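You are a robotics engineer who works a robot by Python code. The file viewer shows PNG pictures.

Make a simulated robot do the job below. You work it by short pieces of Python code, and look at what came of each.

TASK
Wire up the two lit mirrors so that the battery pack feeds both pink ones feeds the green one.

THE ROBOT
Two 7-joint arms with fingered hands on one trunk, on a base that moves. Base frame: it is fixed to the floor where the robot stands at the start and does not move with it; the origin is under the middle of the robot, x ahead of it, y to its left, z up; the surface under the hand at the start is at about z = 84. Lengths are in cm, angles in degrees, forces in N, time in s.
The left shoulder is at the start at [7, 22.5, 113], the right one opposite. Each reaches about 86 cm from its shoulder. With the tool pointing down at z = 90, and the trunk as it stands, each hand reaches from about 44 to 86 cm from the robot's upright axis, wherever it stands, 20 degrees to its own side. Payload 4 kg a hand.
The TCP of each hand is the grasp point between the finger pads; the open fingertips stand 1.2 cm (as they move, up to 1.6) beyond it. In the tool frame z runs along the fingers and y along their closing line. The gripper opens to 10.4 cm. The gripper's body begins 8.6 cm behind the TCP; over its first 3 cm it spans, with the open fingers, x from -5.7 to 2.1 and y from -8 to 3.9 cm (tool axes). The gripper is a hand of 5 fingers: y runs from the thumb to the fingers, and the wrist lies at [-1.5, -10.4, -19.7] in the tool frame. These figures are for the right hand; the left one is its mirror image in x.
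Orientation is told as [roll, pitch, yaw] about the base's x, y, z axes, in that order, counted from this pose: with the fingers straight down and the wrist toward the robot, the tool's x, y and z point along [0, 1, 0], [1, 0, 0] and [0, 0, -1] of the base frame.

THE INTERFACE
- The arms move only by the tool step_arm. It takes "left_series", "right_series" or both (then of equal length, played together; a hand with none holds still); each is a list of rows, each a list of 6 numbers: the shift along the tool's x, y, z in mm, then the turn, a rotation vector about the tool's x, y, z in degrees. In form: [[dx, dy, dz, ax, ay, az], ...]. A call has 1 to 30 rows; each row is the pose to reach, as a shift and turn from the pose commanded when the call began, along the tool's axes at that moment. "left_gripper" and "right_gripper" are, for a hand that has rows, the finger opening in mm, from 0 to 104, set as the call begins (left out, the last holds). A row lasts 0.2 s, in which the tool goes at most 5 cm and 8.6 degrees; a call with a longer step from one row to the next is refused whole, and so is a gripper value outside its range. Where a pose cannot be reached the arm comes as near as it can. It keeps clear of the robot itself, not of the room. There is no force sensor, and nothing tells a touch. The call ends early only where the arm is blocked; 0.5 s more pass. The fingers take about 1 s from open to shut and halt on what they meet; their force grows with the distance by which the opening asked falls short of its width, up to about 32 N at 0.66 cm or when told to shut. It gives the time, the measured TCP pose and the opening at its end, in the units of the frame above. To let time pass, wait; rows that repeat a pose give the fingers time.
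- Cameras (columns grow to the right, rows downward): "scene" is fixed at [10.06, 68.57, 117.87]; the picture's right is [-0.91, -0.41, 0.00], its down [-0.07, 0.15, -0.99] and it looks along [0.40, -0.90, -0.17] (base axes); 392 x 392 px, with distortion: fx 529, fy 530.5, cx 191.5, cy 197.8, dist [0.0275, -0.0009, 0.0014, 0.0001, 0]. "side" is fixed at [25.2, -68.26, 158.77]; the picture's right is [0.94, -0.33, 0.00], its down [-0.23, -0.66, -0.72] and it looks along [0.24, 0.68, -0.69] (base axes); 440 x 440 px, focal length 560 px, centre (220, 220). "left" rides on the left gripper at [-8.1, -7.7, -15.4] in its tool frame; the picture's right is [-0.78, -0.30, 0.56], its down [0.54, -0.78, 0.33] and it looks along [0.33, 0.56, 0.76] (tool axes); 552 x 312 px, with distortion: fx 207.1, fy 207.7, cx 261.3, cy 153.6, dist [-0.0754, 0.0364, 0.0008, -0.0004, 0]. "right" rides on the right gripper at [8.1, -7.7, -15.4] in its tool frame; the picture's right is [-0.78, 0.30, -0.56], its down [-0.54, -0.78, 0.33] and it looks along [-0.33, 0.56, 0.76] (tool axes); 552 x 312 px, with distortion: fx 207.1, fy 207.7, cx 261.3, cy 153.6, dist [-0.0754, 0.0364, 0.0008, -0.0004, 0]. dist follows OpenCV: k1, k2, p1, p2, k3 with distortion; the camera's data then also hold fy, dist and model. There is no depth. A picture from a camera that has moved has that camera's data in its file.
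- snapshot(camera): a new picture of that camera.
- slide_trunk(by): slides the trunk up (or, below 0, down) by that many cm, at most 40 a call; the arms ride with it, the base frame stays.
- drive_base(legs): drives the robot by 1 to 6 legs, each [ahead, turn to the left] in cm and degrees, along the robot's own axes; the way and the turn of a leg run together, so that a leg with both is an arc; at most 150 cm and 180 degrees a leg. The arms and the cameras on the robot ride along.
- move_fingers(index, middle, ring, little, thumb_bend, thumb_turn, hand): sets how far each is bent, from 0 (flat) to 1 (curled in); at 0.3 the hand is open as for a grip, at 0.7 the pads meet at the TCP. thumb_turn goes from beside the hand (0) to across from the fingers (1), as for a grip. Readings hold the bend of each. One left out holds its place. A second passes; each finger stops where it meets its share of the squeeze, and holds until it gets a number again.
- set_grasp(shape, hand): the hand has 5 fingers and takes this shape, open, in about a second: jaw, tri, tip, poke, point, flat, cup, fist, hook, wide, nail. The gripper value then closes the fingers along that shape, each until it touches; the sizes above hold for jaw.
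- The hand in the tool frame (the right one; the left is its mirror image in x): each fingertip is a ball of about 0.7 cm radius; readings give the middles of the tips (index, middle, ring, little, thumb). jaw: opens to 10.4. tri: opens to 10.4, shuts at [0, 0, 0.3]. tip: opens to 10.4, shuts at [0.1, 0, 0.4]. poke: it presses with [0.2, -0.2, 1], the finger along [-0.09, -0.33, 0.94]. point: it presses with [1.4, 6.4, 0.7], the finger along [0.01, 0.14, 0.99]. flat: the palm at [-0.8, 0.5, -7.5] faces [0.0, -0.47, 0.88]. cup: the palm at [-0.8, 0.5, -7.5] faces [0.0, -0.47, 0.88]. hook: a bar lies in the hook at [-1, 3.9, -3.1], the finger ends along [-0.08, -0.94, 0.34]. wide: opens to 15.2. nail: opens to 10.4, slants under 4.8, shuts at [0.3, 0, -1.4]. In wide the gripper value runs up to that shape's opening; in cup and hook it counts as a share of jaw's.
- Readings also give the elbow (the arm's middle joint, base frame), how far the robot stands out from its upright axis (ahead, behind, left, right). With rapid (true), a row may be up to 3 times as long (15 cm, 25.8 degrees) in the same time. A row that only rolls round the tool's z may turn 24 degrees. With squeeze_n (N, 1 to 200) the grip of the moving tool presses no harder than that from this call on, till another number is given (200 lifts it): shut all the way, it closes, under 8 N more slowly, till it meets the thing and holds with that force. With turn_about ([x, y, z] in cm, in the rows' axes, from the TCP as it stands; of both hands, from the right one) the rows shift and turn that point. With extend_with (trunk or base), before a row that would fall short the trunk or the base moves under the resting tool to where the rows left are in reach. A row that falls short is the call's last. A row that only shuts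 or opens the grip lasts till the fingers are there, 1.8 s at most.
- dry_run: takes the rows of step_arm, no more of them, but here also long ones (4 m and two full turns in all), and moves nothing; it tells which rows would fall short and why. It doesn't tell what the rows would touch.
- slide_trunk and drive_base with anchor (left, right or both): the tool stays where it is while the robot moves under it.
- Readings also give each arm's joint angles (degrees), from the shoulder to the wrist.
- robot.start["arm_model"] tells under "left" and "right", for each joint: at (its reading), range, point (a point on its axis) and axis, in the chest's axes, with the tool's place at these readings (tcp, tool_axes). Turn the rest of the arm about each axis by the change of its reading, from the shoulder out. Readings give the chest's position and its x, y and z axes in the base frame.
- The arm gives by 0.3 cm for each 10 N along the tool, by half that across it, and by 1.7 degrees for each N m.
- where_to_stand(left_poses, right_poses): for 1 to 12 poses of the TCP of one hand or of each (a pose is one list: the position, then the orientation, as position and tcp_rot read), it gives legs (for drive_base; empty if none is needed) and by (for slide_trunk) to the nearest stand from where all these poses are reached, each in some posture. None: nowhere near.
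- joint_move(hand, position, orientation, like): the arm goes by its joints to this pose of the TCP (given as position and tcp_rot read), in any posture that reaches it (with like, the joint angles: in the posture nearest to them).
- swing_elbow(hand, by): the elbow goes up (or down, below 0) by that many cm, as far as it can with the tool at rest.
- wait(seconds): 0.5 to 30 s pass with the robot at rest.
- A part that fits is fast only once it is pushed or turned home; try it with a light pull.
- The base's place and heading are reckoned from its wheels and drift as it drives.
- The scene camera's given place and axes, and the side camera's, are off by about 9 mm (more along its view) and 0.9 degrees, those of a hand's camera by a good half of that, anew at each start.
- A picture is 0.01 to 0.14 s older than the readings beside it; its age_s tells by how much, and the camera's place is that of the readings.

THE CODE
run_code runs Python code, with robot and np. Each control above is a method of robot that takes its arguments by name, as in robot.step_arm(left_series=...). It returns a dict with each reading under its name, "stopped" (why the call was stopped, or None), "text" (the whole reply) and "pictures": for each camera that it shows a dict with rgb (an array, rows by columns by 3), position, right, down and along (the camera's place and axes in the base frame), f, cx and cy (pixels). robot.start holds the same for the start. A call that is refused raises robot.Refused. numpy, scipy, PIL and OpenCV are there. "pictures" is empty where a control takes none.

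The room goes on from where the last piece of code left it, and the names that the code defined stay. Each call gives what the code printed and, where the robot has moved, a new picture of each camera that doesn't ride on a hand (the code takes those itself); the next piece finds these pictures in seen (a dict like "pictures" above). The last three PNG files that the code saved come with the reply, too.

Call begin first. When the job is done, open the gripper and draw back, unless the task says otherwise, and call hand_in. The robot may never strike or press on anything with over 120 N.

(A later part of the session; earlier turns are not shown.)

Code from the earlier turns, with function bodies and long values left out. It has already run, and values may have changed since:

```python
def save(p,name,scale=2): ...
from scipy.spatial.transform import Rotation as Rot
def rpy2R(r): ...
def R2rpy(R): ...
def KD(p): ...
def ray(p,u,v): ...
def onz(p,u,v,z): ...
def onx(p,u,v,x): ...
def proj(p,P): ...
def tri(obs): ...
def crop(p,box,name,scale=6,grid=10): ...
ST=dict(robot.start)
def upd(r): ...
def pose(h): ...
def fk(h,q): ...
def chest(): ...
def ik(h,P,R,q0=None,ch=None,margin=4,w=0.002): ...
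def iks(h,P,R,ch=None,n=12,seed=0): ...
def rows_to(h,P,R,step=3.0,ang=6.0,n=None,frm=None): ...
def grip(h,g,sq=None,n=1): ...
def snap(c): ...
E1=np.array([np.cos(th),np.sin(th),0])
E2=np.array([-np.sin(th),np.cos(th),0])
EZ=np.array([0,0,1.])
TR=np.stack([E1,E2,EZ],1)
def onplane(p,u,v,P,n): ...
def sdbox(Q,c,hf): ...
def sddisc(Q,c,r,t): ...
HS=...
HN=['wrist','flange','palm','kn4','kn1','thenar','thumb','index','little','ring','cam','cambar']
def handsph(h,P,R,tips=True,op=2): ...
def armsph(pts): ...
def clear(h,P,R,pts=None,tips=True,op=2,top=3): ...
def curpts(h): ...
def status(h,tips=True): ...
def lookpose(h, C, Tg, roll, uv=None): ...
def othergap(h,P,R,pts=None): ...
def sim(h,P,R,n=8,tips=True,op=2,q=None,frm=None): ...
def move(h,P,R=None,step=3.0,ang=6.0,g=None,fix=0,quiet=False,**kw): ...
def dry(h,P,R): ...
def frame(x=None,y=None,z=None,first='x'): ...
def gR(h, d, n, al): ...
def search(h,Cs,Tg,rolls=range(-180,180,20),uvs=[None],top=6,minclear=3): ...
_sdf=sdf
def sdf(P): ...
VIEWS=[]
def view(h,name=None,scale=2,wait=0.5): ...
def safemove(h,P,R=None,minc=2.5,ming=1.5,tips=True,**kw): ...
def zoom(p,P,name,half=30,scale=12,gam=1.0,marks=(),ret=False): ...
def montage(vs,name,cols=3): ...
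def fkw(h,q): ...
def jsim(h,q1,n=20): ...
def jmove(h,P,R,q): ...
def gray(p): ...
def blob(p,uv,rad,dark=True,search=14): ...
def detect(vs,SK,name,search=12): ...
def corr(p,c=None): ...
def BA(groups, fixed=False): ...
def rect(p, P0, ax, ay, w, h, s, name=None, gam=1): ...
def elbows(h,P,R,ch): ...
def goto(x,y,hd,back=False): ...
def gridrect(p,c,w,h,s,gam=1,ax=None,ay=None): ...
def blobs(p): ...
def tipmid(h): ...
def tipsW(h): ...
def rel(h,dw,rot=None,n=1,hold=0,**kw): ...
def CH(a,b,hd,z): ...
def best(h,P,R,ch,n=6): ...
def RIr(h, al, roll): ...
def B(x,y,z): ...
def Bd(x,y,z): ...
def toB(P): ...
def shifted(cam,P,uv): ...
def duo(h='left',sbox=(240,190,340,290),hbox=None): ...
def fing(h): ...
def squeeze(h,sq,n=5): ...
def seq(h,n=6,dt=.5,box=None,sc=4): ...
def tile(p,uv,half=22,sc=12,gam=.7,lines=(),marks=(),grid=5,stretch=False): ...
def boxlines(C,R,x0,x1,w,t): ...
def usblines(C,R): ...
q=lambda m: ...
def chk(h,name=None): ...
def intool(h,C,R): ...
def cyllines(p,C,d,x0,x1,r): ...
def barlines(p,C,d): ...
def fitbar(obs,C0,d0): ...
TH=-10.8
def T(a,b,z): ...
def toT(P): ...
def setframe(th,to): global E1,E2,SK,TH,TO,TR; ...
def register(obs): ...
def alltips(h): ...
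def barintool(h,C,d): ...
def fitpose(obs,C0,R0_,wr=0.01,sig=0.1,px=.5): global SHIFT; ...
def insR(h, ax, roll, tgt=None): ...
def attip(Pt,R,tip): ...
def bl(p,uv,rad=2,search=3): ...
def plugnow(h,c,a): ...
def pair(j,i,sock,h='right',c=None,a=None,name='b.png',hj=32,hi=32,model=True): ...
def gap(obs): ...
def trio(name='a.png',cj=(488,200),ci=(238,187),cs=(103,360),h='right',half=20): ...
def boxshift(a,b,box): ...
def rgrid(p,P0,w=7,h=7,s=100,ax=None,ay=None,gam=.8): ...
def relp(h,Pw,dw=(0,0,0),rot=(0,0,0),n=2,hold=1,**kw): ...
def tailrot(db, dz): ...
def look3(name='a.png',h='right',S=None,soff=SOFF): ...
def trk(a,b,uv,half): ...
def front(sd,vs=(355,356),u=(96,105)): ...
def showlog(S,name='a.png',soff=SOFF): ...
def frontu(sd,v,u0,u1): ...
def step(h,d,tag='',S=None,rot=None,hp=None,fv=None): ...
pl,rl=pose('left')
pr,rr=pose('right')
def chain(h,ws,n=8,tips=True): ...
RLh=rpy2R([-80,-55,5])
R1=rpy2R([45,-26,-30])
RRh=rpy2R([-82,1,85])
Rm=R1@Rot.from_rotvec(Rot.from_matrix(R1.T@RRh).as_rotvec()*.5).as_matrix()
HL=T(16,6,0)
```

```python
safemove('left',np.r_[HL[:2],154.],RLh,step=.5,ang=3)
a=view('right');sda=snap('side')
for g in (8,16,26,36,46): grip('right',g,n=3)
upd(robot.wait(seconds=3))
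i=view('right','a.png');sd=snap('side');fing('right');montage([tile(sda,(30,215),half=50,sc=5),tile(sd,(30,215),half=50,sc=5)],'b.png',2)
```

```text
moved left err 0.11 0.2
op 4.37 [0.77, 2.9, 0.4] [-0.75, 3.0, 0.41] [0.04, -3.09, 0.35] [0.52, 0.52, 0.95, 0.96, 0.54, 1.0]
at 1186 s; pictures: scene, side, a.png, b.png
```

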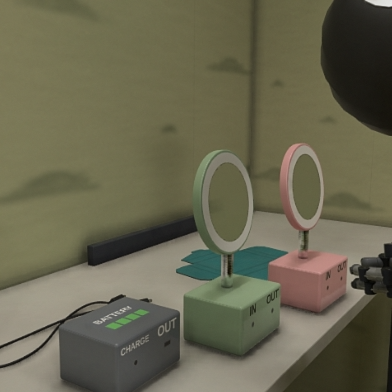

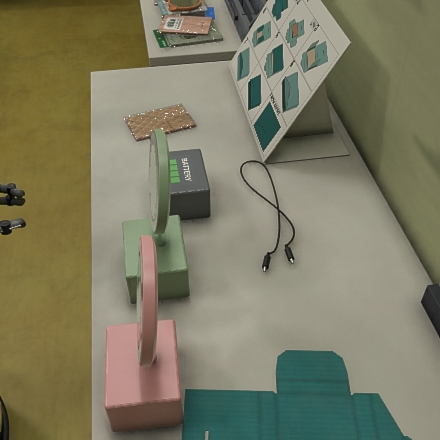

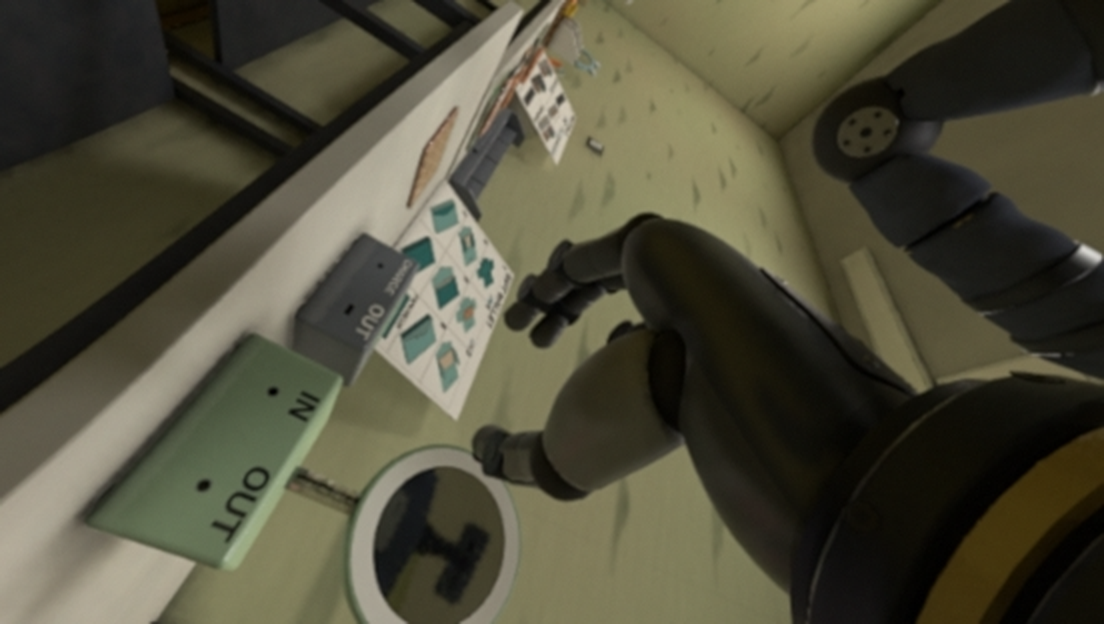

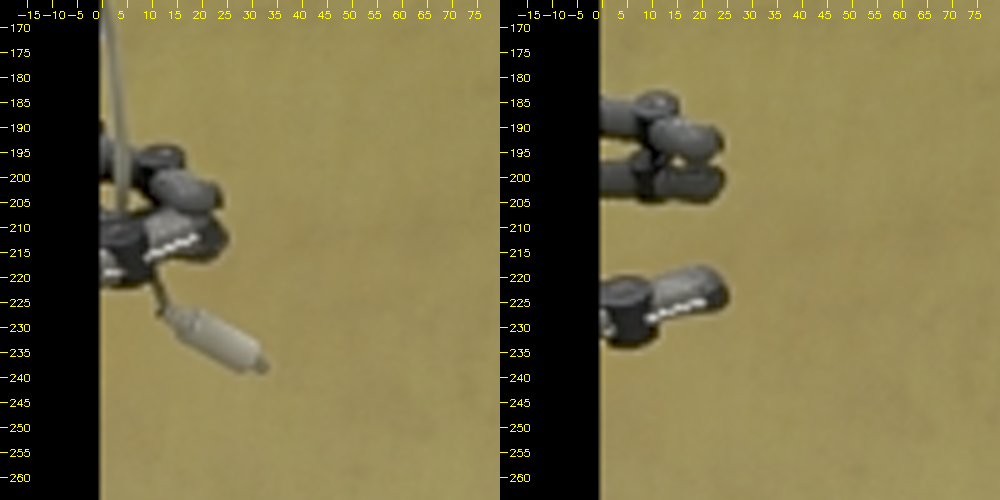

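```python
fing('left');status('left');j=view('left','a.png',wait=0);save(a,'b.png',2)
```

```text
op 0.0 [-0.35, 0.19, 0.43] [0.91, -0.31, -5.38] [0.09, -0.6, 0.28] [0.7, 0.97, 0.99, 1.0, 0.7, 1.0]
left P [ 14.5    0.95 154.16] T [ 16.03   6.   154.14] rpy [-79.9, -55.0, 4.7] op 0.0 q [72.9, 15.1, -33.2, 116.4, 18.3, -51.9, 78.1] elb [10.53, 37.37, 121.64] [(35.8, 'table', 'elbow'), (38.8, 'gdisc', 'elbow'), (40.1, 'bbox', 'elbow')]
at 1186 s; pictures: a.png, b.png
```

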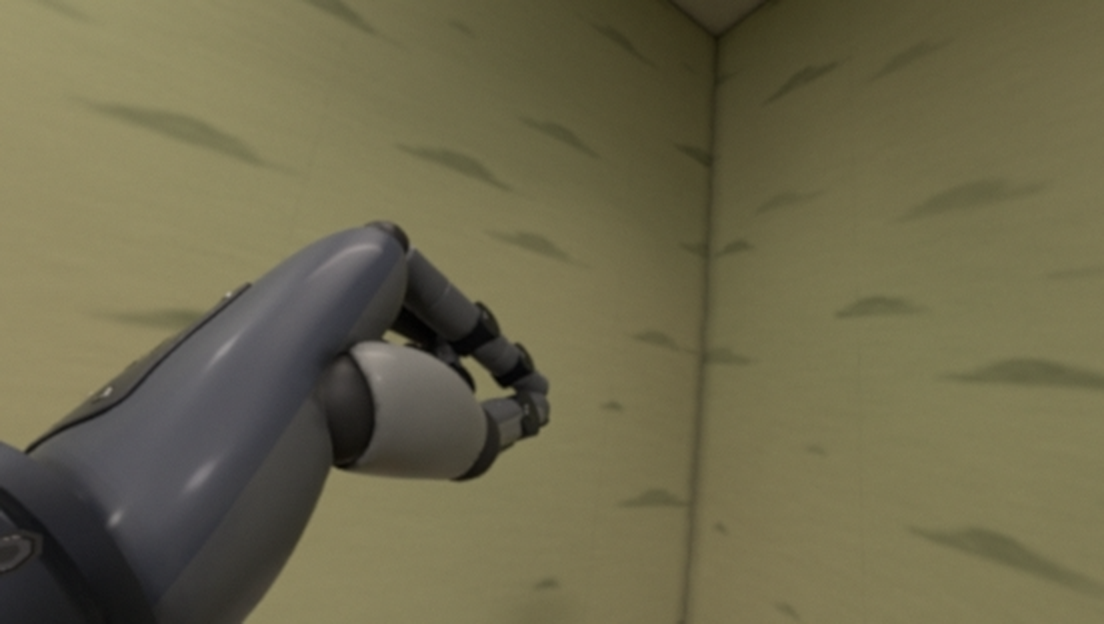

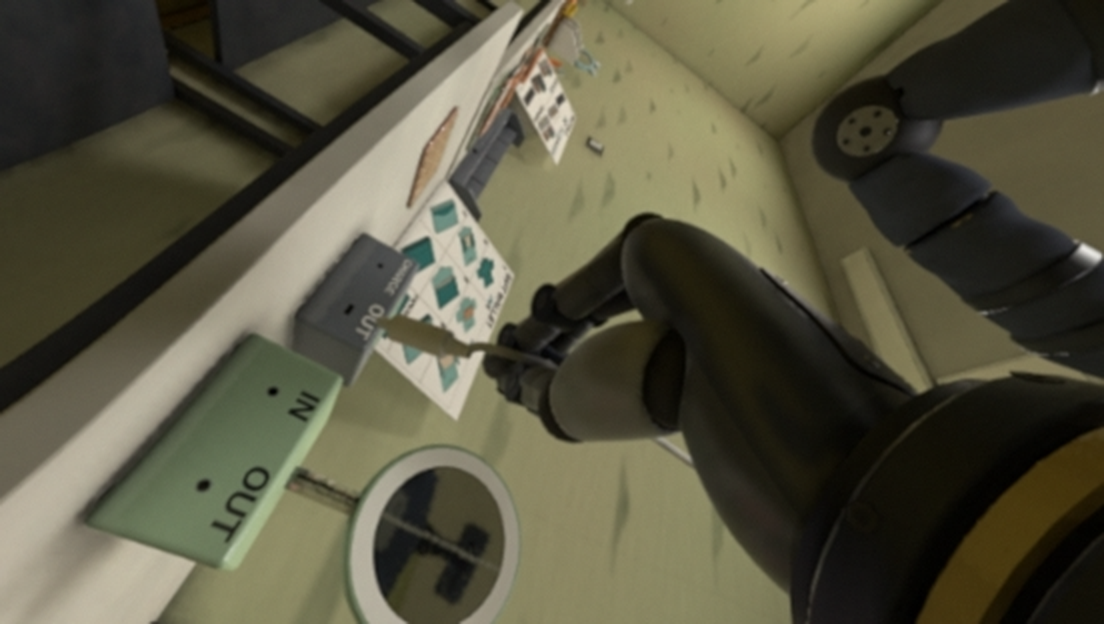

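```python
o=search('left',[B(30,25,-5),B(35,30,0)],np.r_[HL[:2],0.],rolls=range(-180,180,30),uvs=[(380,110),(300,60)],top=4)
```

```text
68 [  7.57  38.28 129.51] (380, 110) 0 [ 16.47  41.78 112.87] [  2.3   14.55 -46.06] {'err': np.float64(0.0), 'worst': (30.8, 'table', 'itip', np.float64(1.0)), 'og': 31.5, 'q': array([ 44.,  79., -29., 119.,  86., -85.,   5.]), 'elb': array([ -6.,  68., 126.])} (31.4, 'table', 'itip') 98
70 [  7.57  38.28 129.51] (380, 110) -30 [ 11.41  44.58 111.79] [ -3.67  20.66 -19.03] {'err': np.float64(0.0), 'worst': (32.6, 'table', 'itip', np.float64(1.0)), 'og': 31.9, 'q': array([ 34.,  96., -28., 126.,  91., -77.,  34.]), 'elb': array([-12.,  71., 132.])} (33.2, 'table', 'index') 100
73 [  7.57  38.28 129.51] (380, 110) 30 [ 19.37  36.89 114.43] [ 10.36  11.7  -73.07] {'err': np.float64(0.0), 'worst': (30.9, 'table', 'itip', np.float64(1.0)), 'og': 29.3, 'q': array([ 55.,  69., -36., 115.,  87., -87., -21.]), 'elb': array([ -2.,  65., 123.])} (31.3, 'table', 'itip') 103
77 [  1.34  34.94 124.51] (380, 110) 30 [ 13.18  35.77 109.43] [ 10.36  11.72 -62.41] {'err': np.float64(0.0), 'worst': (29.0, 'table', 'itip', np.float64(1.0)), 'og': 25.6, 'q': array([ 47.,  77., -40., 132.,  78., -77.,   1.]), 'elb': array([ -5.,  68., 125.])} (29.5, 'table', 'itip') 101
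at 1186 s; pictures: none, as the robot has not moved
```

```python
safemove('left',o[0][4],o[0][5]);j=view('left','a.png')
```

```text
moved left err 0.24 0.6
at 1191 s; pictures: scene, side, a.png
```

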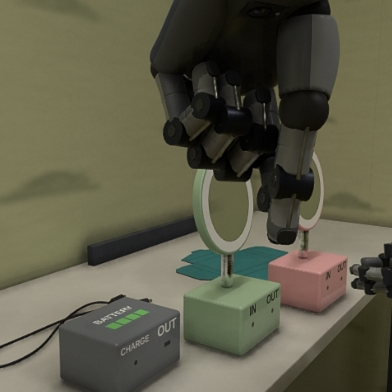

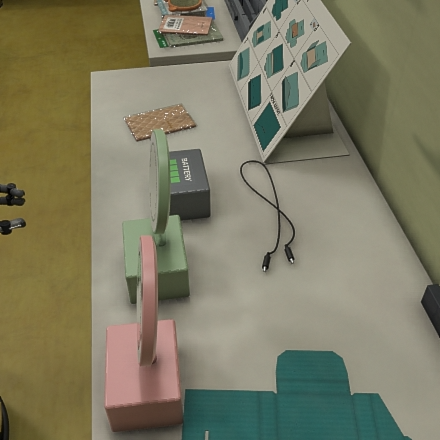

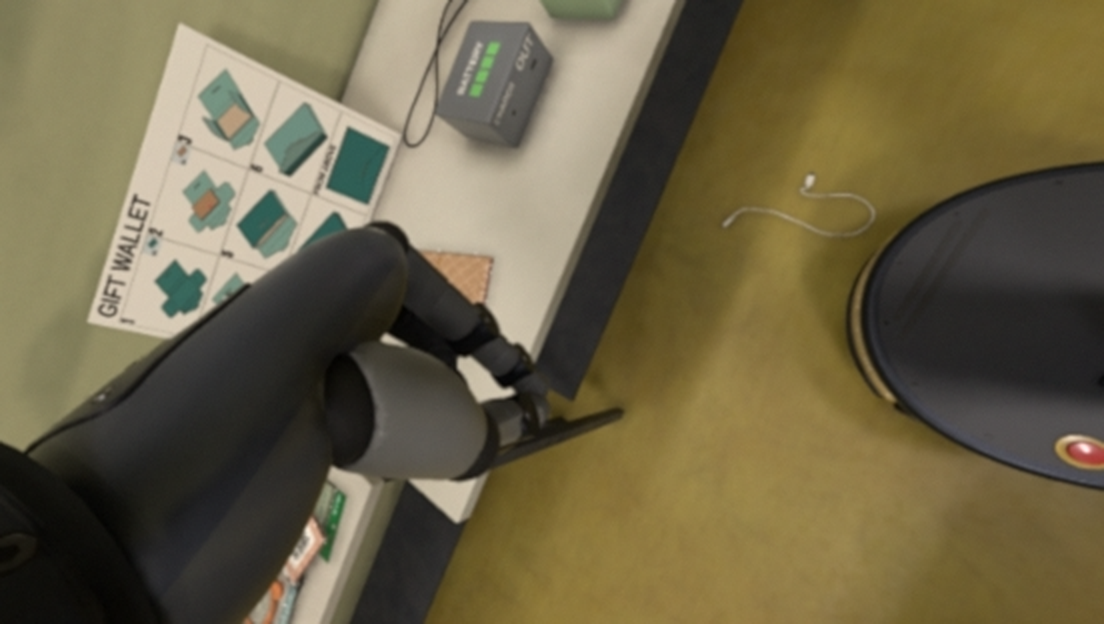

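```python
jc=corr(j)
for n,uv in dict(barrel=(364,111),usb=(404.5,90.5),apex=(437,107),mid=(415,117.5),bend=(401,97),c1=(378,104),leg=(311,206)).items():
    P=onz(jc,*uv,0.3) ;print(n,P,toT(P),toB(P))
montage([tile(j,(400,103),half=48,sc=10,gam=1)],'a.png',1)
```

```text
barrel [22.36 -0.12  0.3 ] [23.93  6.7   0.28] [  60.27   -2.48 -129.19]
usb [  4.14 -13.2    0.3 ] [  9.07 -10.09   0.28] [  46.62  -20.28 -129.2 ]
apex [-11.18  -5.13   0.3 ] [-7.67 -5.61  0.28] [  29.61  -16.98 -129.2 ]
mid [-2.88  1.16  0.3 ] [-0.96  2.36  0.28] [  35.75   -8.56 -129.2 ]
bend [ 5.2  -9.49  0.3 ] [ 9.27 -6.24  0.28] [  46.56  -16.42 -129.19]
c1 [15.77 -4.79  0.3 ] [18.54  0.68  0.28] [  55.31   -8.87 -129.19]
leg [41.07 61.48  0.3 ] [28.54 70.91  0.28] [  60.35   61.89 -129.18]
at 1191 s; pictures: a.png
```

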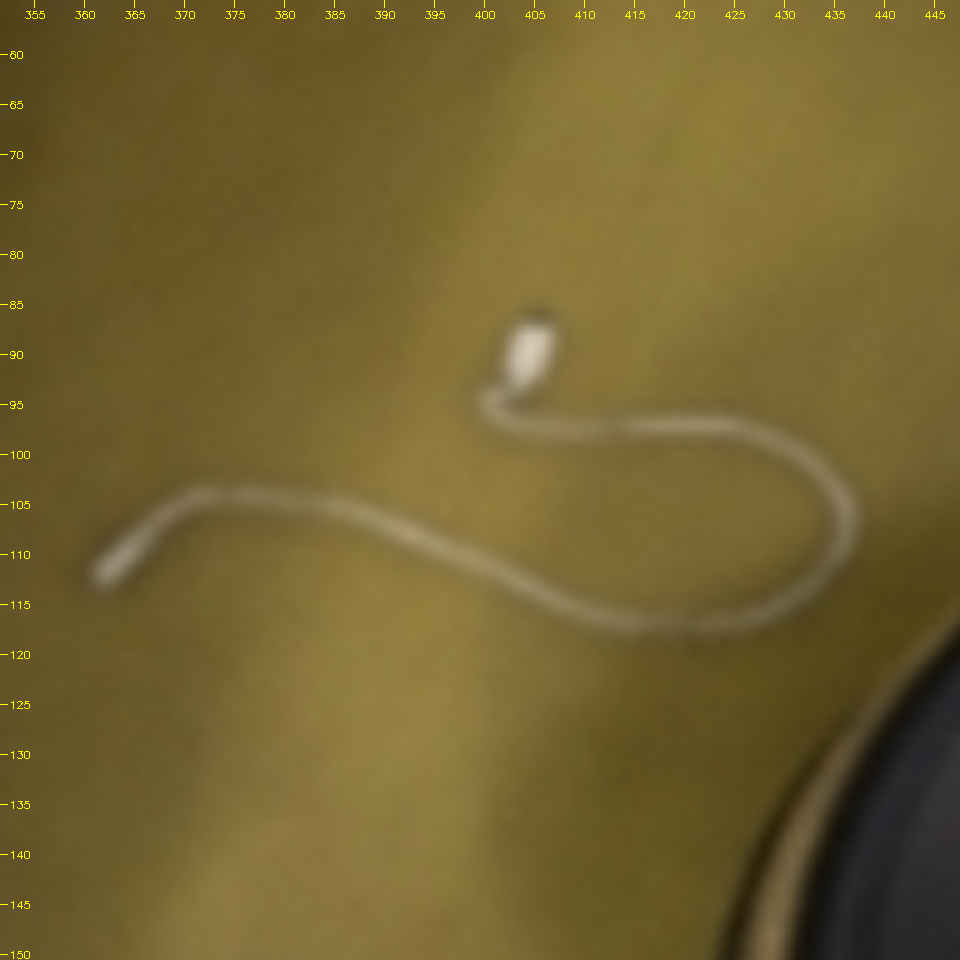

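```python
Rs=[v for v in VIEWS if v['hand']=='right'][-8:]
for v in Rs: print(v['id'],toT(v['P']),np.round(R2rpy(v['R'])))
v1=[v for v in Rs if abs(toT(v['P'])[0]-7)<1][0]
P,e=tri([(jc,287,199),(corr(v1),102,297)]);print(toT(P),e)
for uv in [(390,301),(250,300),(147,221),(345,221)]: print(toT(onz(corr(v1),*uv,P[2])))
print(toT(onz(jc,372,0,P[2])))
for uv in [(100,305),(80,311)]: print('leg',toT(onz(corr(v1),*uv,0)))
print(HS,HN)
```

```text
181 [ 26.78 -15.03  86.05] [  43.   16. -121.]
184 [ 21.98 -15.14  88.22] [  43.   16. -121.]
186 [ 11.89  -3.99 104.05] [ 45. -26. -30.]
187 [  7.1   -0.13 101.84] [ 45. -26. -30.]
188 [ 9.99  4.05 99.07] [-33. -46.  43.]
189 [16.05  6.   98.94] [-82.   1.  85.]
190 [16.05  6.   98.95] [-82.   1.  85.]
191 [16.05  6.   98.94] [-82.   1.  85.]
[37.93 69.48 20.32] [0.24, 0.24]
[ 40.73 -52.51  20.32]
[39.63  6.03 20.32]
[81.85 73.33 20.32]
[ 86.   -47.96  20.32]
[ 39.75 -44.09  20.32]
leg [44.71 83.12 -0.02]
leg [42.14 90.89 -0.02]
[[ -1.5 -10.4 -19.7   5.5]
 [ -1.5  -7.1 -15.3   4.8]
 [ -1.7  -3.8 -11.2   4.2]
 [ -3.5   0.5  -7.5   2.4]
 [  0.2   1.   -7.    2.3]
 [  0.   -4.   -7.    2.3]
 [  0.   -3.   -3.5   1.2]
 [  0.3   3.   -3.3   1.3]
 [ -4.3   2.5  -4.    1.1]
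 [ -2.7   2.5  -3.    1.1]
 [  8.1  -7.7 -15.4   2.6]
 [  4.5  -7.4 -15.4   2.2]] ['wrist', 'flange', 'palm', 'kn4', 'kn1', 'thenar', 'thumb', 'index', 'little', 'ring', 'cam', 'cambar']
at 1191 s; pictures: none, as the robot has not moved
```

```python
_sdf0=_sdf
def _sdf(P):
    o=_sdf0(P);Q=toT(np.atleast_2d(P))
    o['table']=sdbox(Q,[54.3,0,79],[29.7,76,5]);o['shelf']=sdbox(Q,[62,5,12],[24,70,12]);o['floor']=Q[:,2]+.02
    return o
Pb=onz(jc,364,111,.57);dirb=onz(jc,362,112.5,.57)-onz(jc,367,107,.57);dirb/=np.linalg.norm(dirb);print(dirb@TR)
Rg=gR('right',dirb,-EZ,5);print(R2rpy(Rg))
def chs(a,b,hd,z): return (T(a,b,z),Rot.from_euler('z',hd+TH,degrees=True).as_matrix())
for (a,b,hd) in [(-36,14,-4),(-42,14,-4),(-42,14,10),(-40,22,0),(-36,24,0),(-42,14,20)]:
    for z in (53,62):
        print(a,b,hd,z,best('right',Pb,Rg,chs(a,b,hd,z)),best('right',Pb+EZ*15,Rg,chs(a,b,hd,z),3))
```

```text
[0.31 0.95 0.  ]
[  5.    0.  -31.1]
-36 14 -4 53 (34, [53, 11, -92, 62, 19, -57, 95], [-5.0, -15.0, 33.0]) (37, [59, 18, -78, 86, 24, -78, 85], [-4.0, -19.0, 37.0])
-36 14 -4 62 (21, [44, -2, -85, 33, 10, -40, 92], [-7.0, -8.0, 38.0]) (37, [50, 14, -78, 74, 16, -68, 85], [-6.0, -17.0, 42.0])
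-42 14 -4 53 (24, [54, 1, -84, 39, 22, -47, 82], [-10.0, -9.0, 34.0]) (35, [63, 12, -78, 69, 28, -70, 79], [-8.0, -16.0, 38.0])
-42 14 -4 62 None (30, [56, 7, -81, 55, 23, -58, 80], [-9.0, -13.0, 44.0])
-42 14 10 53 (47, [55, 24, -91, 62, 24, -54, 98], [-4.0, -14.0, 35.0]) (40, [59, 33, -75, 86, 28, -75, 87], [-4.0, -19.0, 39.0])
-42 14 10 62 (31, [46, 10, -83, 33, 16, -38, 94], [-7.0, -7.0, 39.0]) (50, [52, 28, -78, 74, 22, -65, 89], [-5.0, -17.0, 44.0])
-40 22 0 53 (45, [57, 22, -96, 62, 26, -48, 93], [-7.0, -11.0, 36.0]) (45, [60, 32, -77, 85, 30, -70, 80], [-7.0, -16.0, 39.0])
-40 22 0 62 (30, [45, 8, -79, 32, 15, -33, 83], [-10.0, -3.0, 39.0]) (50, [54, 27, -80, 73, 23, -59, 83], [-8.0, -14.0, 44.0])
-36 24 0 53 (52, [47, 29, -82, 74, 17, -54, 89], [-7.0, -13.0, 33.0]) (43, [59, 38, -79, 96, 29, -72, 84], [-6.0, -17.0, 39.0])
-36 24 0 62 (42, [42, 19, -82, 51, 10, -40, 91], [-8.0, -7.0, 38.0]) (53, [52, 34, -81, 84, 21, -62, 87], [-7.0, -15.0, 45.0])
-42 14 20 53 (56, [45, 38, -78, 74, 18, -59, 99], [-3.0, -16.0, 34.0]) (40, [57, 49, -76, 96, 30, -75, 94], [-1.0, -20.0, 41.0])
-42 14 20 62 (48, [46, 27, -92, 50, 18, -43, 109], [-3.0, -10.0, 41.0]) (49, [49, 43, -78, 84, 22, -66, 97], [-2.0, -18.0, 46.0])
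at 1191 s; pictures: none, as the robot has not moved
```

```python
Rd=rpy2R([5,0,-47])
chain('right',[(T(12,-2,104),R1),(T(12,-2,102),Rd)])
safemove('right',T(12,-2,104),R1);safemove('right',T(12,-2,102),Rd)
upd(robot.drive_base(legs=[[-7,0],[0,16]]));upd(robot.wait(seconds=1))
print(ST['robot x, y, heading'],toT(ST['chest position']));status('left');status('right')
upd(robot.slide_trunk(by=-36));status('left');status('right')
i=view('right','a.png');j=view('left','b.png',wait=0)
```

```text
right [ 12.  -2. 104.] [ 45. -26. -30.] 133 err 0.0 (16.6, 'gbox', 'ttip') og 36.2 [ 12.  54. -43. 131. -14. -39. 104.] [-26. -35. 110.]
  right [ 12.  -2. 102.] [  5.   0. -47.] 53 err 0.0 (17.8, 'pdisc', 'index') og 30.7 [  47.   29.  -58.  121.   19. -114.   90.] [ -9. -25. 110.]
moved right err 0.05 0.4
moved right err 0.12 0.5
[-41.57, 22.05, -0.5] [-43.01  14.05 129.42]
left P [  1.93  56.83 112.85] T [ -8.6   57.71 112.83] rpy [1.9, 14.4, -30.3] op 0.0 q [49.8, 80.2, -36.1, 118.9, 87.4, -83.1, 5.0] elb [-27.33, 76.48, 126.13] [(41.8, 'table', 'ring'), (55.5, 'bbox', 'index'), (60.3, 'gdisc', 'index')]
right P [  7.56   8.94 102.13] T [  7.5   12.26 102.11] rpy [4.9, -0.1, -31.0] op 4.38 q [45.0, 27.6, -55.5, 121.6, 17.2, -115.2, 87.6] elb [-12.63, -15.22, 109.12] [(22.1, 'table', 'itip'), (22.9, 'gbox', 'itip'), (23.7, 'gdisc', 'index')]
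left P [ 1.94 56.74 76.99] T [-8.57 57.63 76.97] rpy [1.9, 14.4, -30.3] op 0.0 q [49.6, 80.2, -36.0, 118.9, 87.3, -83.0, 5.0] elb [-27.17, 76.24, 90.26] [(27.5, 'table', 'little'), (50.1, 'bbox', 'kn1'), (58.1, 'gbox', 'kn1')]
right P [ 7.48  9.06 66.25] T [ 7.39 12.36 66.23] rpy [4.9, -0.1, -31.0] op 4.38 q [44.7, 27.6, -55.5, 121.5, 16.9, -115.0, 87.5] elb [-12.94, -15.03, 72.94] [(13.7, 'table', 'index'), (23.3, 'gbox', 'kn1'), (28.9, 'bbox', 'kn1')]
at 1207 s; pictures: scene, side, a.png, b.png
```

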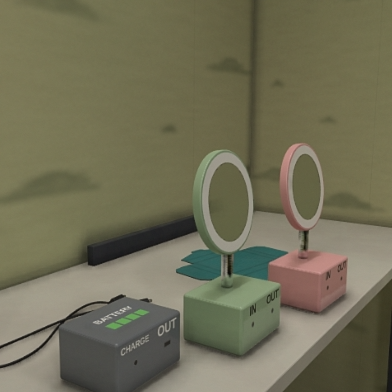

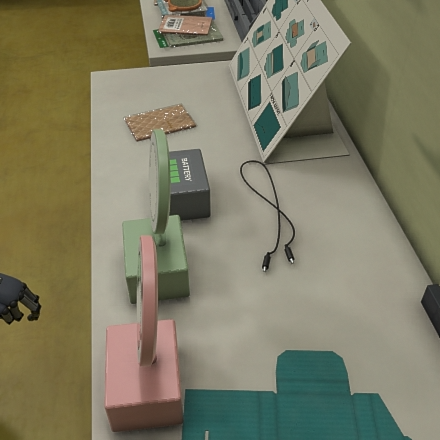

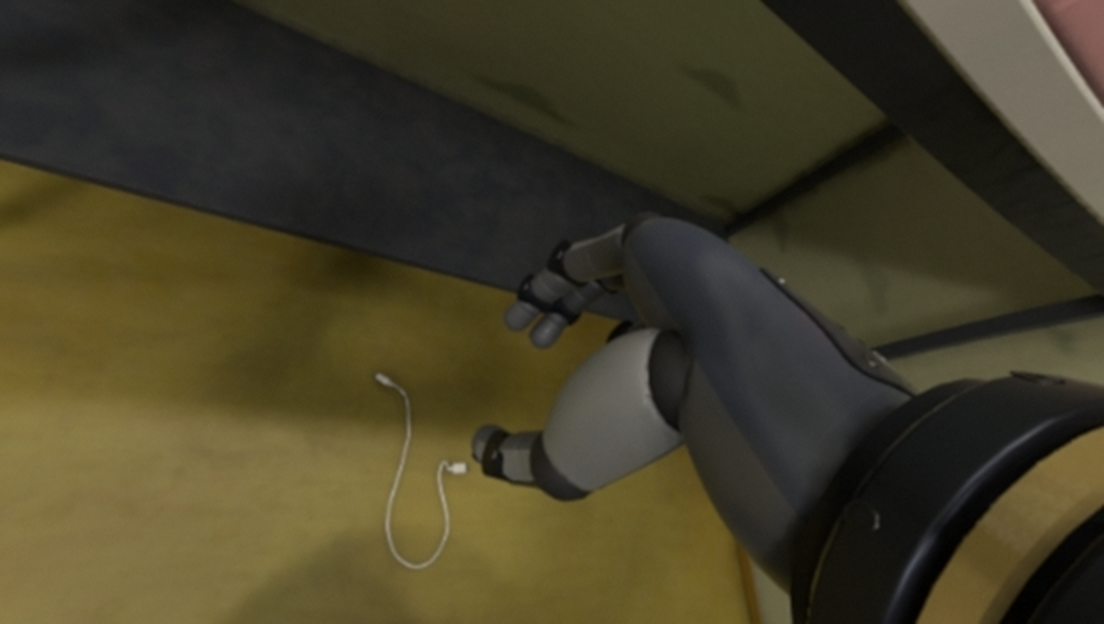

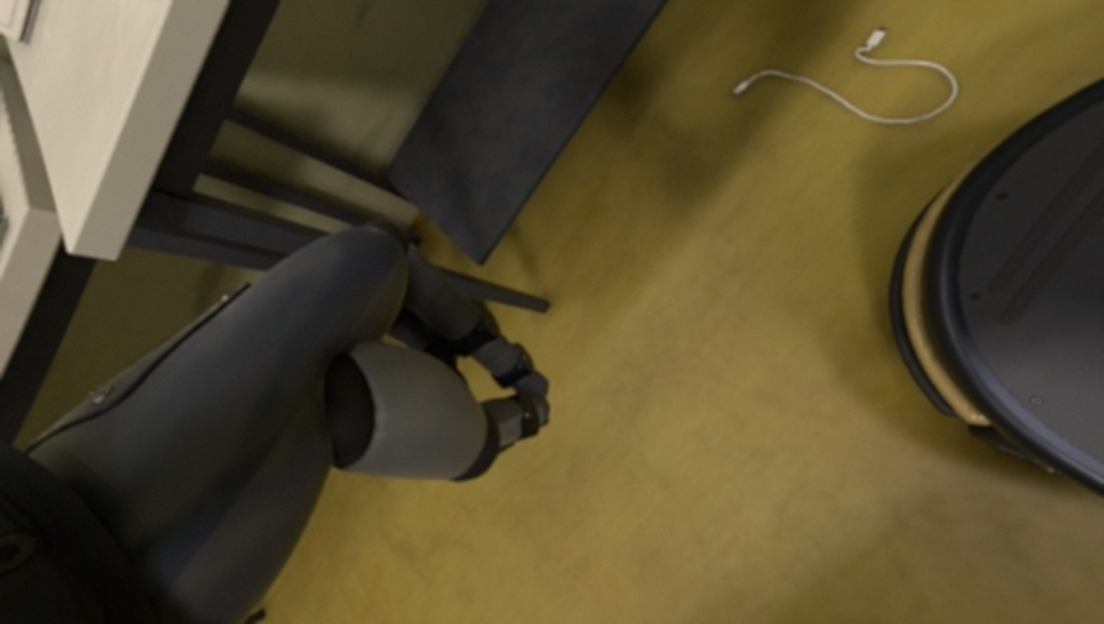

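```python
Pb,e=tri([(corr(i),191,189.5),(corr(j),370,44)]);print(Pb,toT(Pb),e)
upd(robot.slide_trunk(by=-37));status('left');status('right');print(ST['chest position'])
Pb=onz(corr(i),191,189.5,.57)
Rg=gR('right',dirb,-EZ,5)
grip('right',30)
safemove('right',Pb+EZ*9+dirb*2,Rg);v1=view('right')
safemove('right',Pb+EZ*4-dirb*1.5,Rg);v2=view('right')
montage([tile(v,proj(corr(v),Pb)[0],half=40,sc=8,gam=.7) for v in (v1,v2)],'a.png',2);save(v2,'b.png',2)
```

```text
[22.96  0.2   0.71] [24.45  7.14  0.69] [0.05, 0.05]
left P [ 1.89 56.91 39.96] T [-8.66 57.78 39.94] rpy [1.9, 14.3, -30.5] op 0.0 q [50.2, 80.2, -36.2, 118.9, 87.5, -83.3, 5.0] elb [-27.12, 76.51, 53.19] [(34.4, 'table', 'wrist'), (38.7, 'floor', 'itip'), (45.2, 'shelf', 'little')]
right P [ 7.6   8.95 29.26] T [ 7.53 12.28 29.24] rpy [4.9, -0.1, -31.0] op 4.38 q [45.1, 27.6, -55.4, 121.7, 17.2, -115.4, 87.5] elb [-12.89, -15.19, 35.91] [(27.4, 'shelf', 'itip'), (28.2, 'floor', 'ttip'), (32.2, 'table', 'wrist')]
[-41.16, 21.83, 56.41]
moved right err 0.18 0.1
moved right err 0.28 0.1
at 1218 s; pictures: scene, side, a.png, b.png
```

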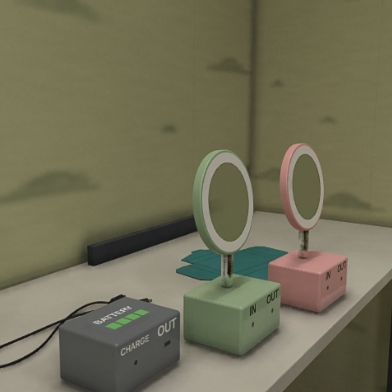

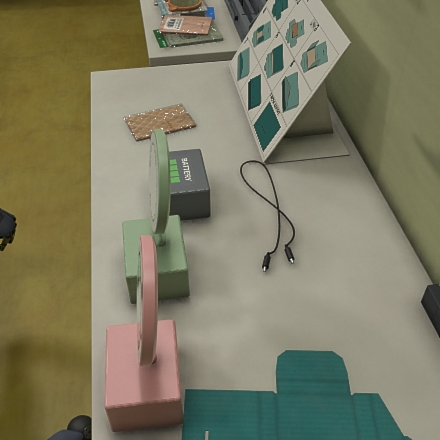

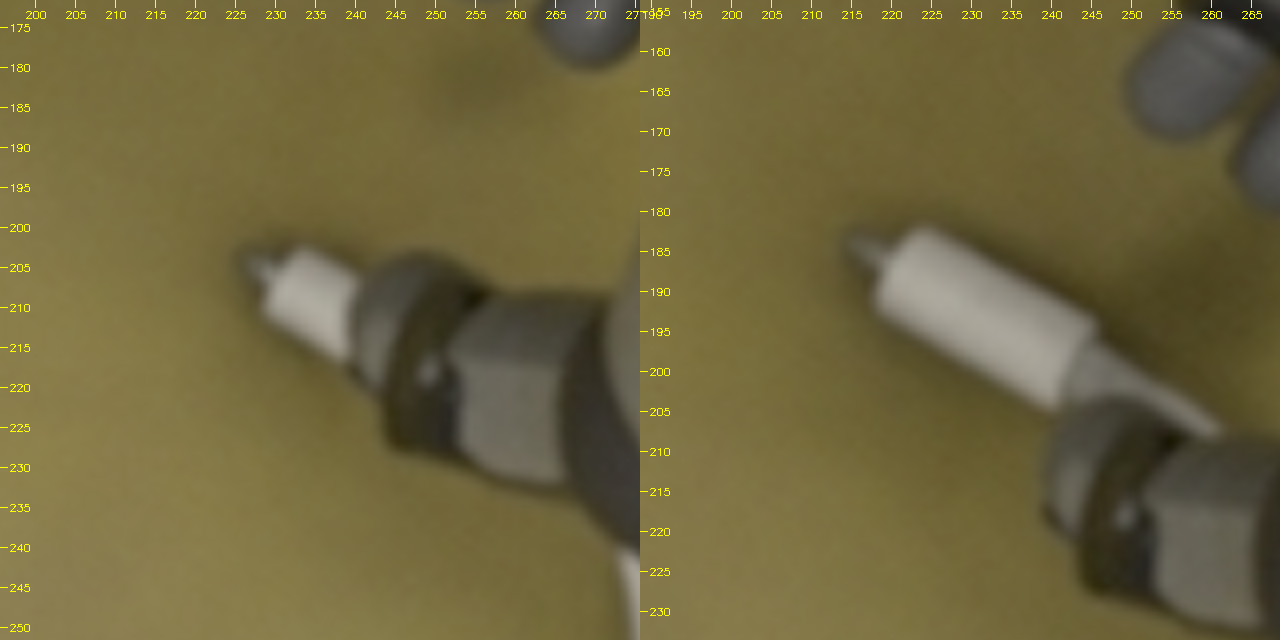

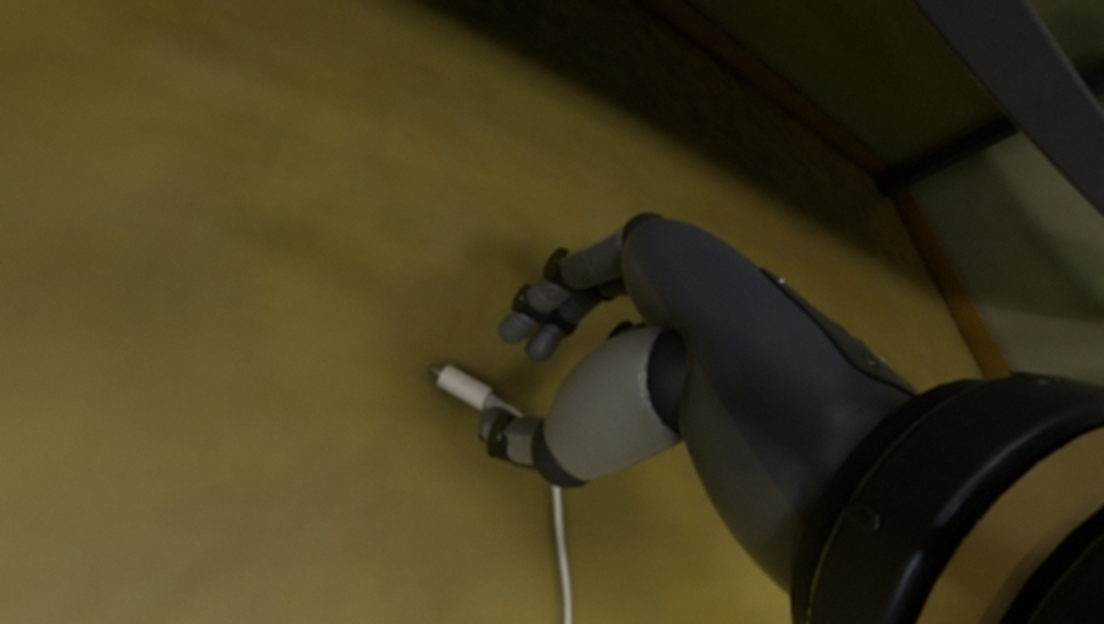

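```python
Cb,db=fitbar([(v2,2.25,(214.5,183.5)),(v2,1.3,(221.5,187.7)),(v2,-1.3,(243,199.3)),(v1,2.25,(225.5,203.3)),(v1,1.3,(231.5,207))],Pb,dirb);print(Cb,db@TR)
a_=onz(corr(v2),221.5,187.7,.57);b_=onz(corr(v2),243,199.3,.57);print(a_,b_,np.linalg.norm(a_-b_),(a_-b_)@TR/np.linalg.norm(a_-b_))
Cb=(a_+b_)/2;db=(a_-b_)/np.linalg.norm(a_-b_)
o=search('left',[Cb+db*d+EZ*z-E1*k for d in (17,22) for z in (10,14) for k in (0,5)],Cb,rolls=range(-90,91,30),uvs=[(400,110),(440,180),(330,60)],top=6)
```

```text
res 0.61 0.26 shifts [-0.02 -0.04  0.01  0.02  0.04 -0.01]
[23.06 -0.36  0.39] [0.31 0.95 0.07]
[23.74  0.9   0.57] [22.38 -1.31  0.57] 2.5977358603788296 [ 0.33  0.95 -0.  ]
at 1218 s; pictures: none, as the robot has not moved
```

```python
o=search('left',[Cb+db*d+EZ*z-E1*k for d in (20,26) for z in (11,17) for k in (4,10)],Cb,rolls=range(-180,180,30),uvs=[(420,250),(470,180),(330,280)],top=8)
```

```text
107 [27.   24.11 17.57] (470, 180) -150 [13.03 17.76  6.06] [28.1  60.93 96.04] {'err': np.float64(0.3), 'worst': (3.5, 'floor', 'index', np.float64(1.0)), 'og': 10.6, 'q': array([ 57., -10., -55.,   7.,  73., -77.,  83.]), 'elb': array([-6., 37., 40.])} (3.5, 'floor', 'index') 117
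394 [23.84 19.01 17.57] (470, 180) -150 [10.79 12.47  5.12] [ 25.01  54.27 100.31] {'err': np.float64(0.0), 'worst': (2.8, 'floor', 'itip', np.float64(1.0)), 'og': 5.8, 'q': array([ 49.,  -9., -52.,  27.,  59., -77., 108.]), 'elb': array([-9., 37., 36.])} (3.1, 'floor', 'index') 122
1095 [32.86 22.78 17.57] (470, 180) -150 [17.74 19.9   6.11] [28.31 61.3  82.36] {'err': np.float64(5.26), 'worst': (3.5, 'floor', 'index', np.float64(1.0)), 'og': 11.5, 'q': array([ 60.,  -9., -56.,   7.,  70., -80.,  72.]), 'elb': array([-5., 37., 41.])} (3.5, 'floor', 'index') 105
1122 [32.86 22.78 17.57] (470, 180) -180 [15.63 16.51 11.91] [ 61.42  45.65 126.62] {'err': np.float64(5.83), 'worst': (6.4, 'shelf', 'cam', np.float64(1.0)), 'og': 6.6, 'q': array([ 63., -11., -49.,   7.,  71., -97., 100.]), 'elb': array([-5., 36., 43.])} (6.4, 'shelf', 'cam') 132
1122 [32.86 22.78 17.57] (420, 250) -180 [17.75 16.61  7.47] [ 39.82  41.56 116.97] {'err': np.float64(5.08), 'worst': (5.4, 'floor', 'itip', np.float64(1.0)), 'og': 7.5, 'q': array([ 61., -13., -49.,   7.,  60., -85., 109.]), 'elb': array([-6., 35., 42.])} (5.9, 'floor', 'index') 132
1123 [32.86 22.78 11.57] (470, 180) -180 [15.3  15.76  8.28] [ 75.59  50.11 137.15] {'err': np.float64(8.36), 'worst': (5.0, 'floor', 'index', np.float64(1.0)), 'og': 9.0, 'q': array([ 58.,  -9., -45.,   7.,  74., -94.,  94.]), 'elb': array([-6., 37., 41.])} (5.0, 'floor', 'index') 133
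1124 [29.69 17.68 17.57] (470, 180) -180 [13.08 11.39 10.33] [ 52.79  41.54 123.39] {'err': np.float64(4.69), 'worst': (8.3, 'floor', 'itip', np.float64(1.0)), 'og': 2.4, 'q': array([ 61., -17., -51.,   7.,  68., -92., 110.]), 'elb': array([-6., 33., 43.])} (8.4, 'floor', 'index') 134
1124 [29.69 17.68 11.57] (470, 180) -180 [12.65 10.23  6.86] [ 66.89  47.68 133.33] {'err': np.float64(6.99), 'worst': (4.0, 'floor', 'index', np.float64(1.0)), 'og': 4.7, 'q': array([ 57., -14., -51.,   7.,  76., -88., 102.]), 'elb': array([-7., 34., 40.])} (4.0, 'floor', 'index') 134
at 1218 s; pictures: none, as the robot has not moved
```

```python
Rg=gR('right',db,-EZ,5)
G=Cb-db*0.55;G[2]=1.08
grip('right',26)
move('right',G+EZ*3,Rg);move('right',G+EZ*.6,Rg,step=.8,fix=1)
v3=view('right');fing('right');print(tipsW('right'))
montage([tile(v3,(250,190),half=40,sc=10,gam=.7,lines=barlines(v3,Cb,db),marks=list(alltips(v3)) if 0 else [])],'a.png',1)
barintool('right',Cb,db)
```

```text
moved right err 0.14 0.5
moved right err 0.2 0.5
op 2.5 [0.91, 2.04, 0.44] [-0.9, 1.97, 0.42] [-0.03, -2.09, 0.32] [0.59, 0.6, 0.95, 0.96, 0.6, 1.0]
(array([25.11, -1.08,  1.27]), array([21.09,  0.27,  1.27]))
centre [ 0.52 -0.17  1.09] axis [1.   0.   0.09] alpha 5.3 yaw 0.2
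at 1222 s; pictures: scene, side, a.png
```

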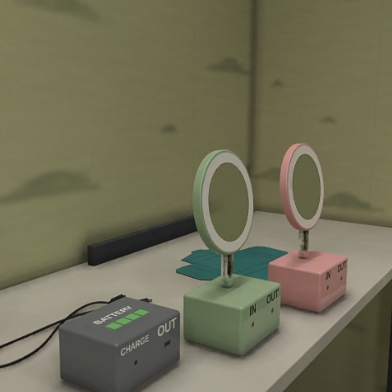

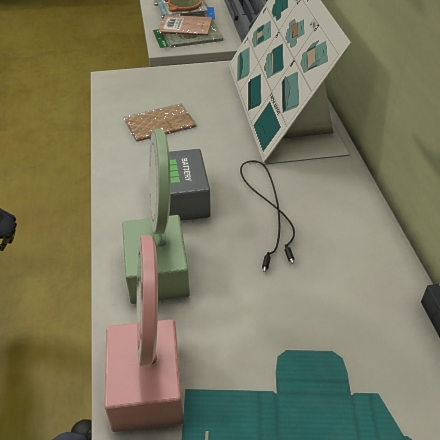

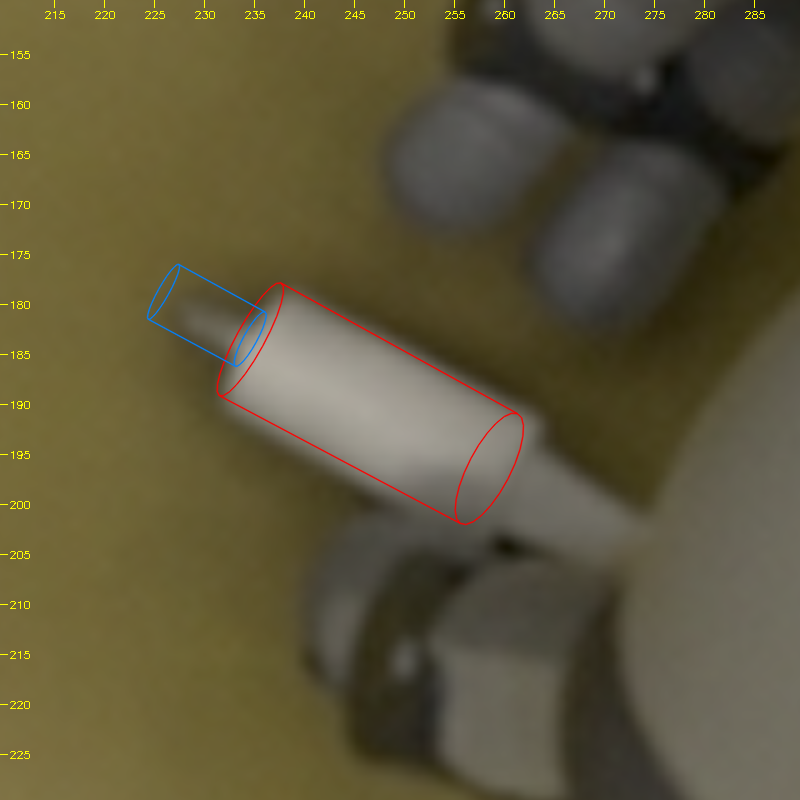

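```python
Pn,Rn=pose('right')
rel('right',-db*.12-Rn[:,1]*.15-EZ*.6,n=4,hold=1);status('right');fing('right')
ims=[chk('right')]
grip('right',16,8,n=2);ims.append(chk('right'))
grip('right',0,8,n=4);ims.append(chk('right'));status('right')
rel('right',EZ*2,n=6,hold=1);ims.append(chk('right'))
upd(robot.wait(seconds=2));ims.append(chk('right'))
montage(ims,'a.png',3)
```

```text
right P [22.81 -0.65  1.27] T [24.49  6.28  1.25] rpy [5.3, -0.5, -31.6] op 2.59 q [39.1, 19.4, -58.5, 54.4, 7.2, -52.3, 81.0] elb [-13.71, -10.69, 32.5] [(0.1, 'floor', 'ttip'), (9.4, 'shelf', 'index'), (46.0, 'table', 'up')]
op 2.59 [0.91, 2.04, 0.44] [-0.86, 1.98, 0.34] [-0.03, -2.09, 0.32] [0.59, 0.6, 0.95, 0.96, 0.6, 1.0]
op 2.59 [0.91, 2.04, 0.44] [-0.86, 1.98, 0.34] [-0.03, -2.09, 0.32] [0.59, 0.6, 0.95, 0.96, 0.6, 1.0]
op 1.58 [0.81, 1.51, 0.41] [-0.89, 1.4, 0.29] [-0.04, -1.6, 0.26] [0.63, 0.65, 0.95, 0.96, 0.64, 1.0]
op 0.84 [0.86, 1.05, 0.44] [-0.77, 1.08, 0.37] [0.07, -1.06, 0.33] [0.67, 0.67, 1.0, 1.0, 0.67, 1.0]
right P [22.78 -0.76  1.29] T [24.49  6.17  1.27] rpy [5.3, -0.5, -31.6] op 0.84 q [39.1, 19.4, -58.4, 54.4, 7.2, -52.2, 81.0] elb [-13.73, -10.76, 32.68] [(0.2, 'floor', 'ttip'), (9.4, 'shelf', 'index'), (46.0, 'table', 'fore')]
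op 0.85 [0.86, 1.05, 0.44] [-0.77, 1.08, 0.37] [-0.01, -0.98, 0.14] [0.67, 0.67, 1.0, 1.0, 0.67, 1.0]
op 0.82 [0.86, 1.05, 0.44] [-0.77, 1.08, 0.37] [-0.06, -1.03, 0.33] [0.67, 0.67, 1.0, 1.0, 0.67, 1.0]
at 1230 s; pictures: scene, side, a.png
```

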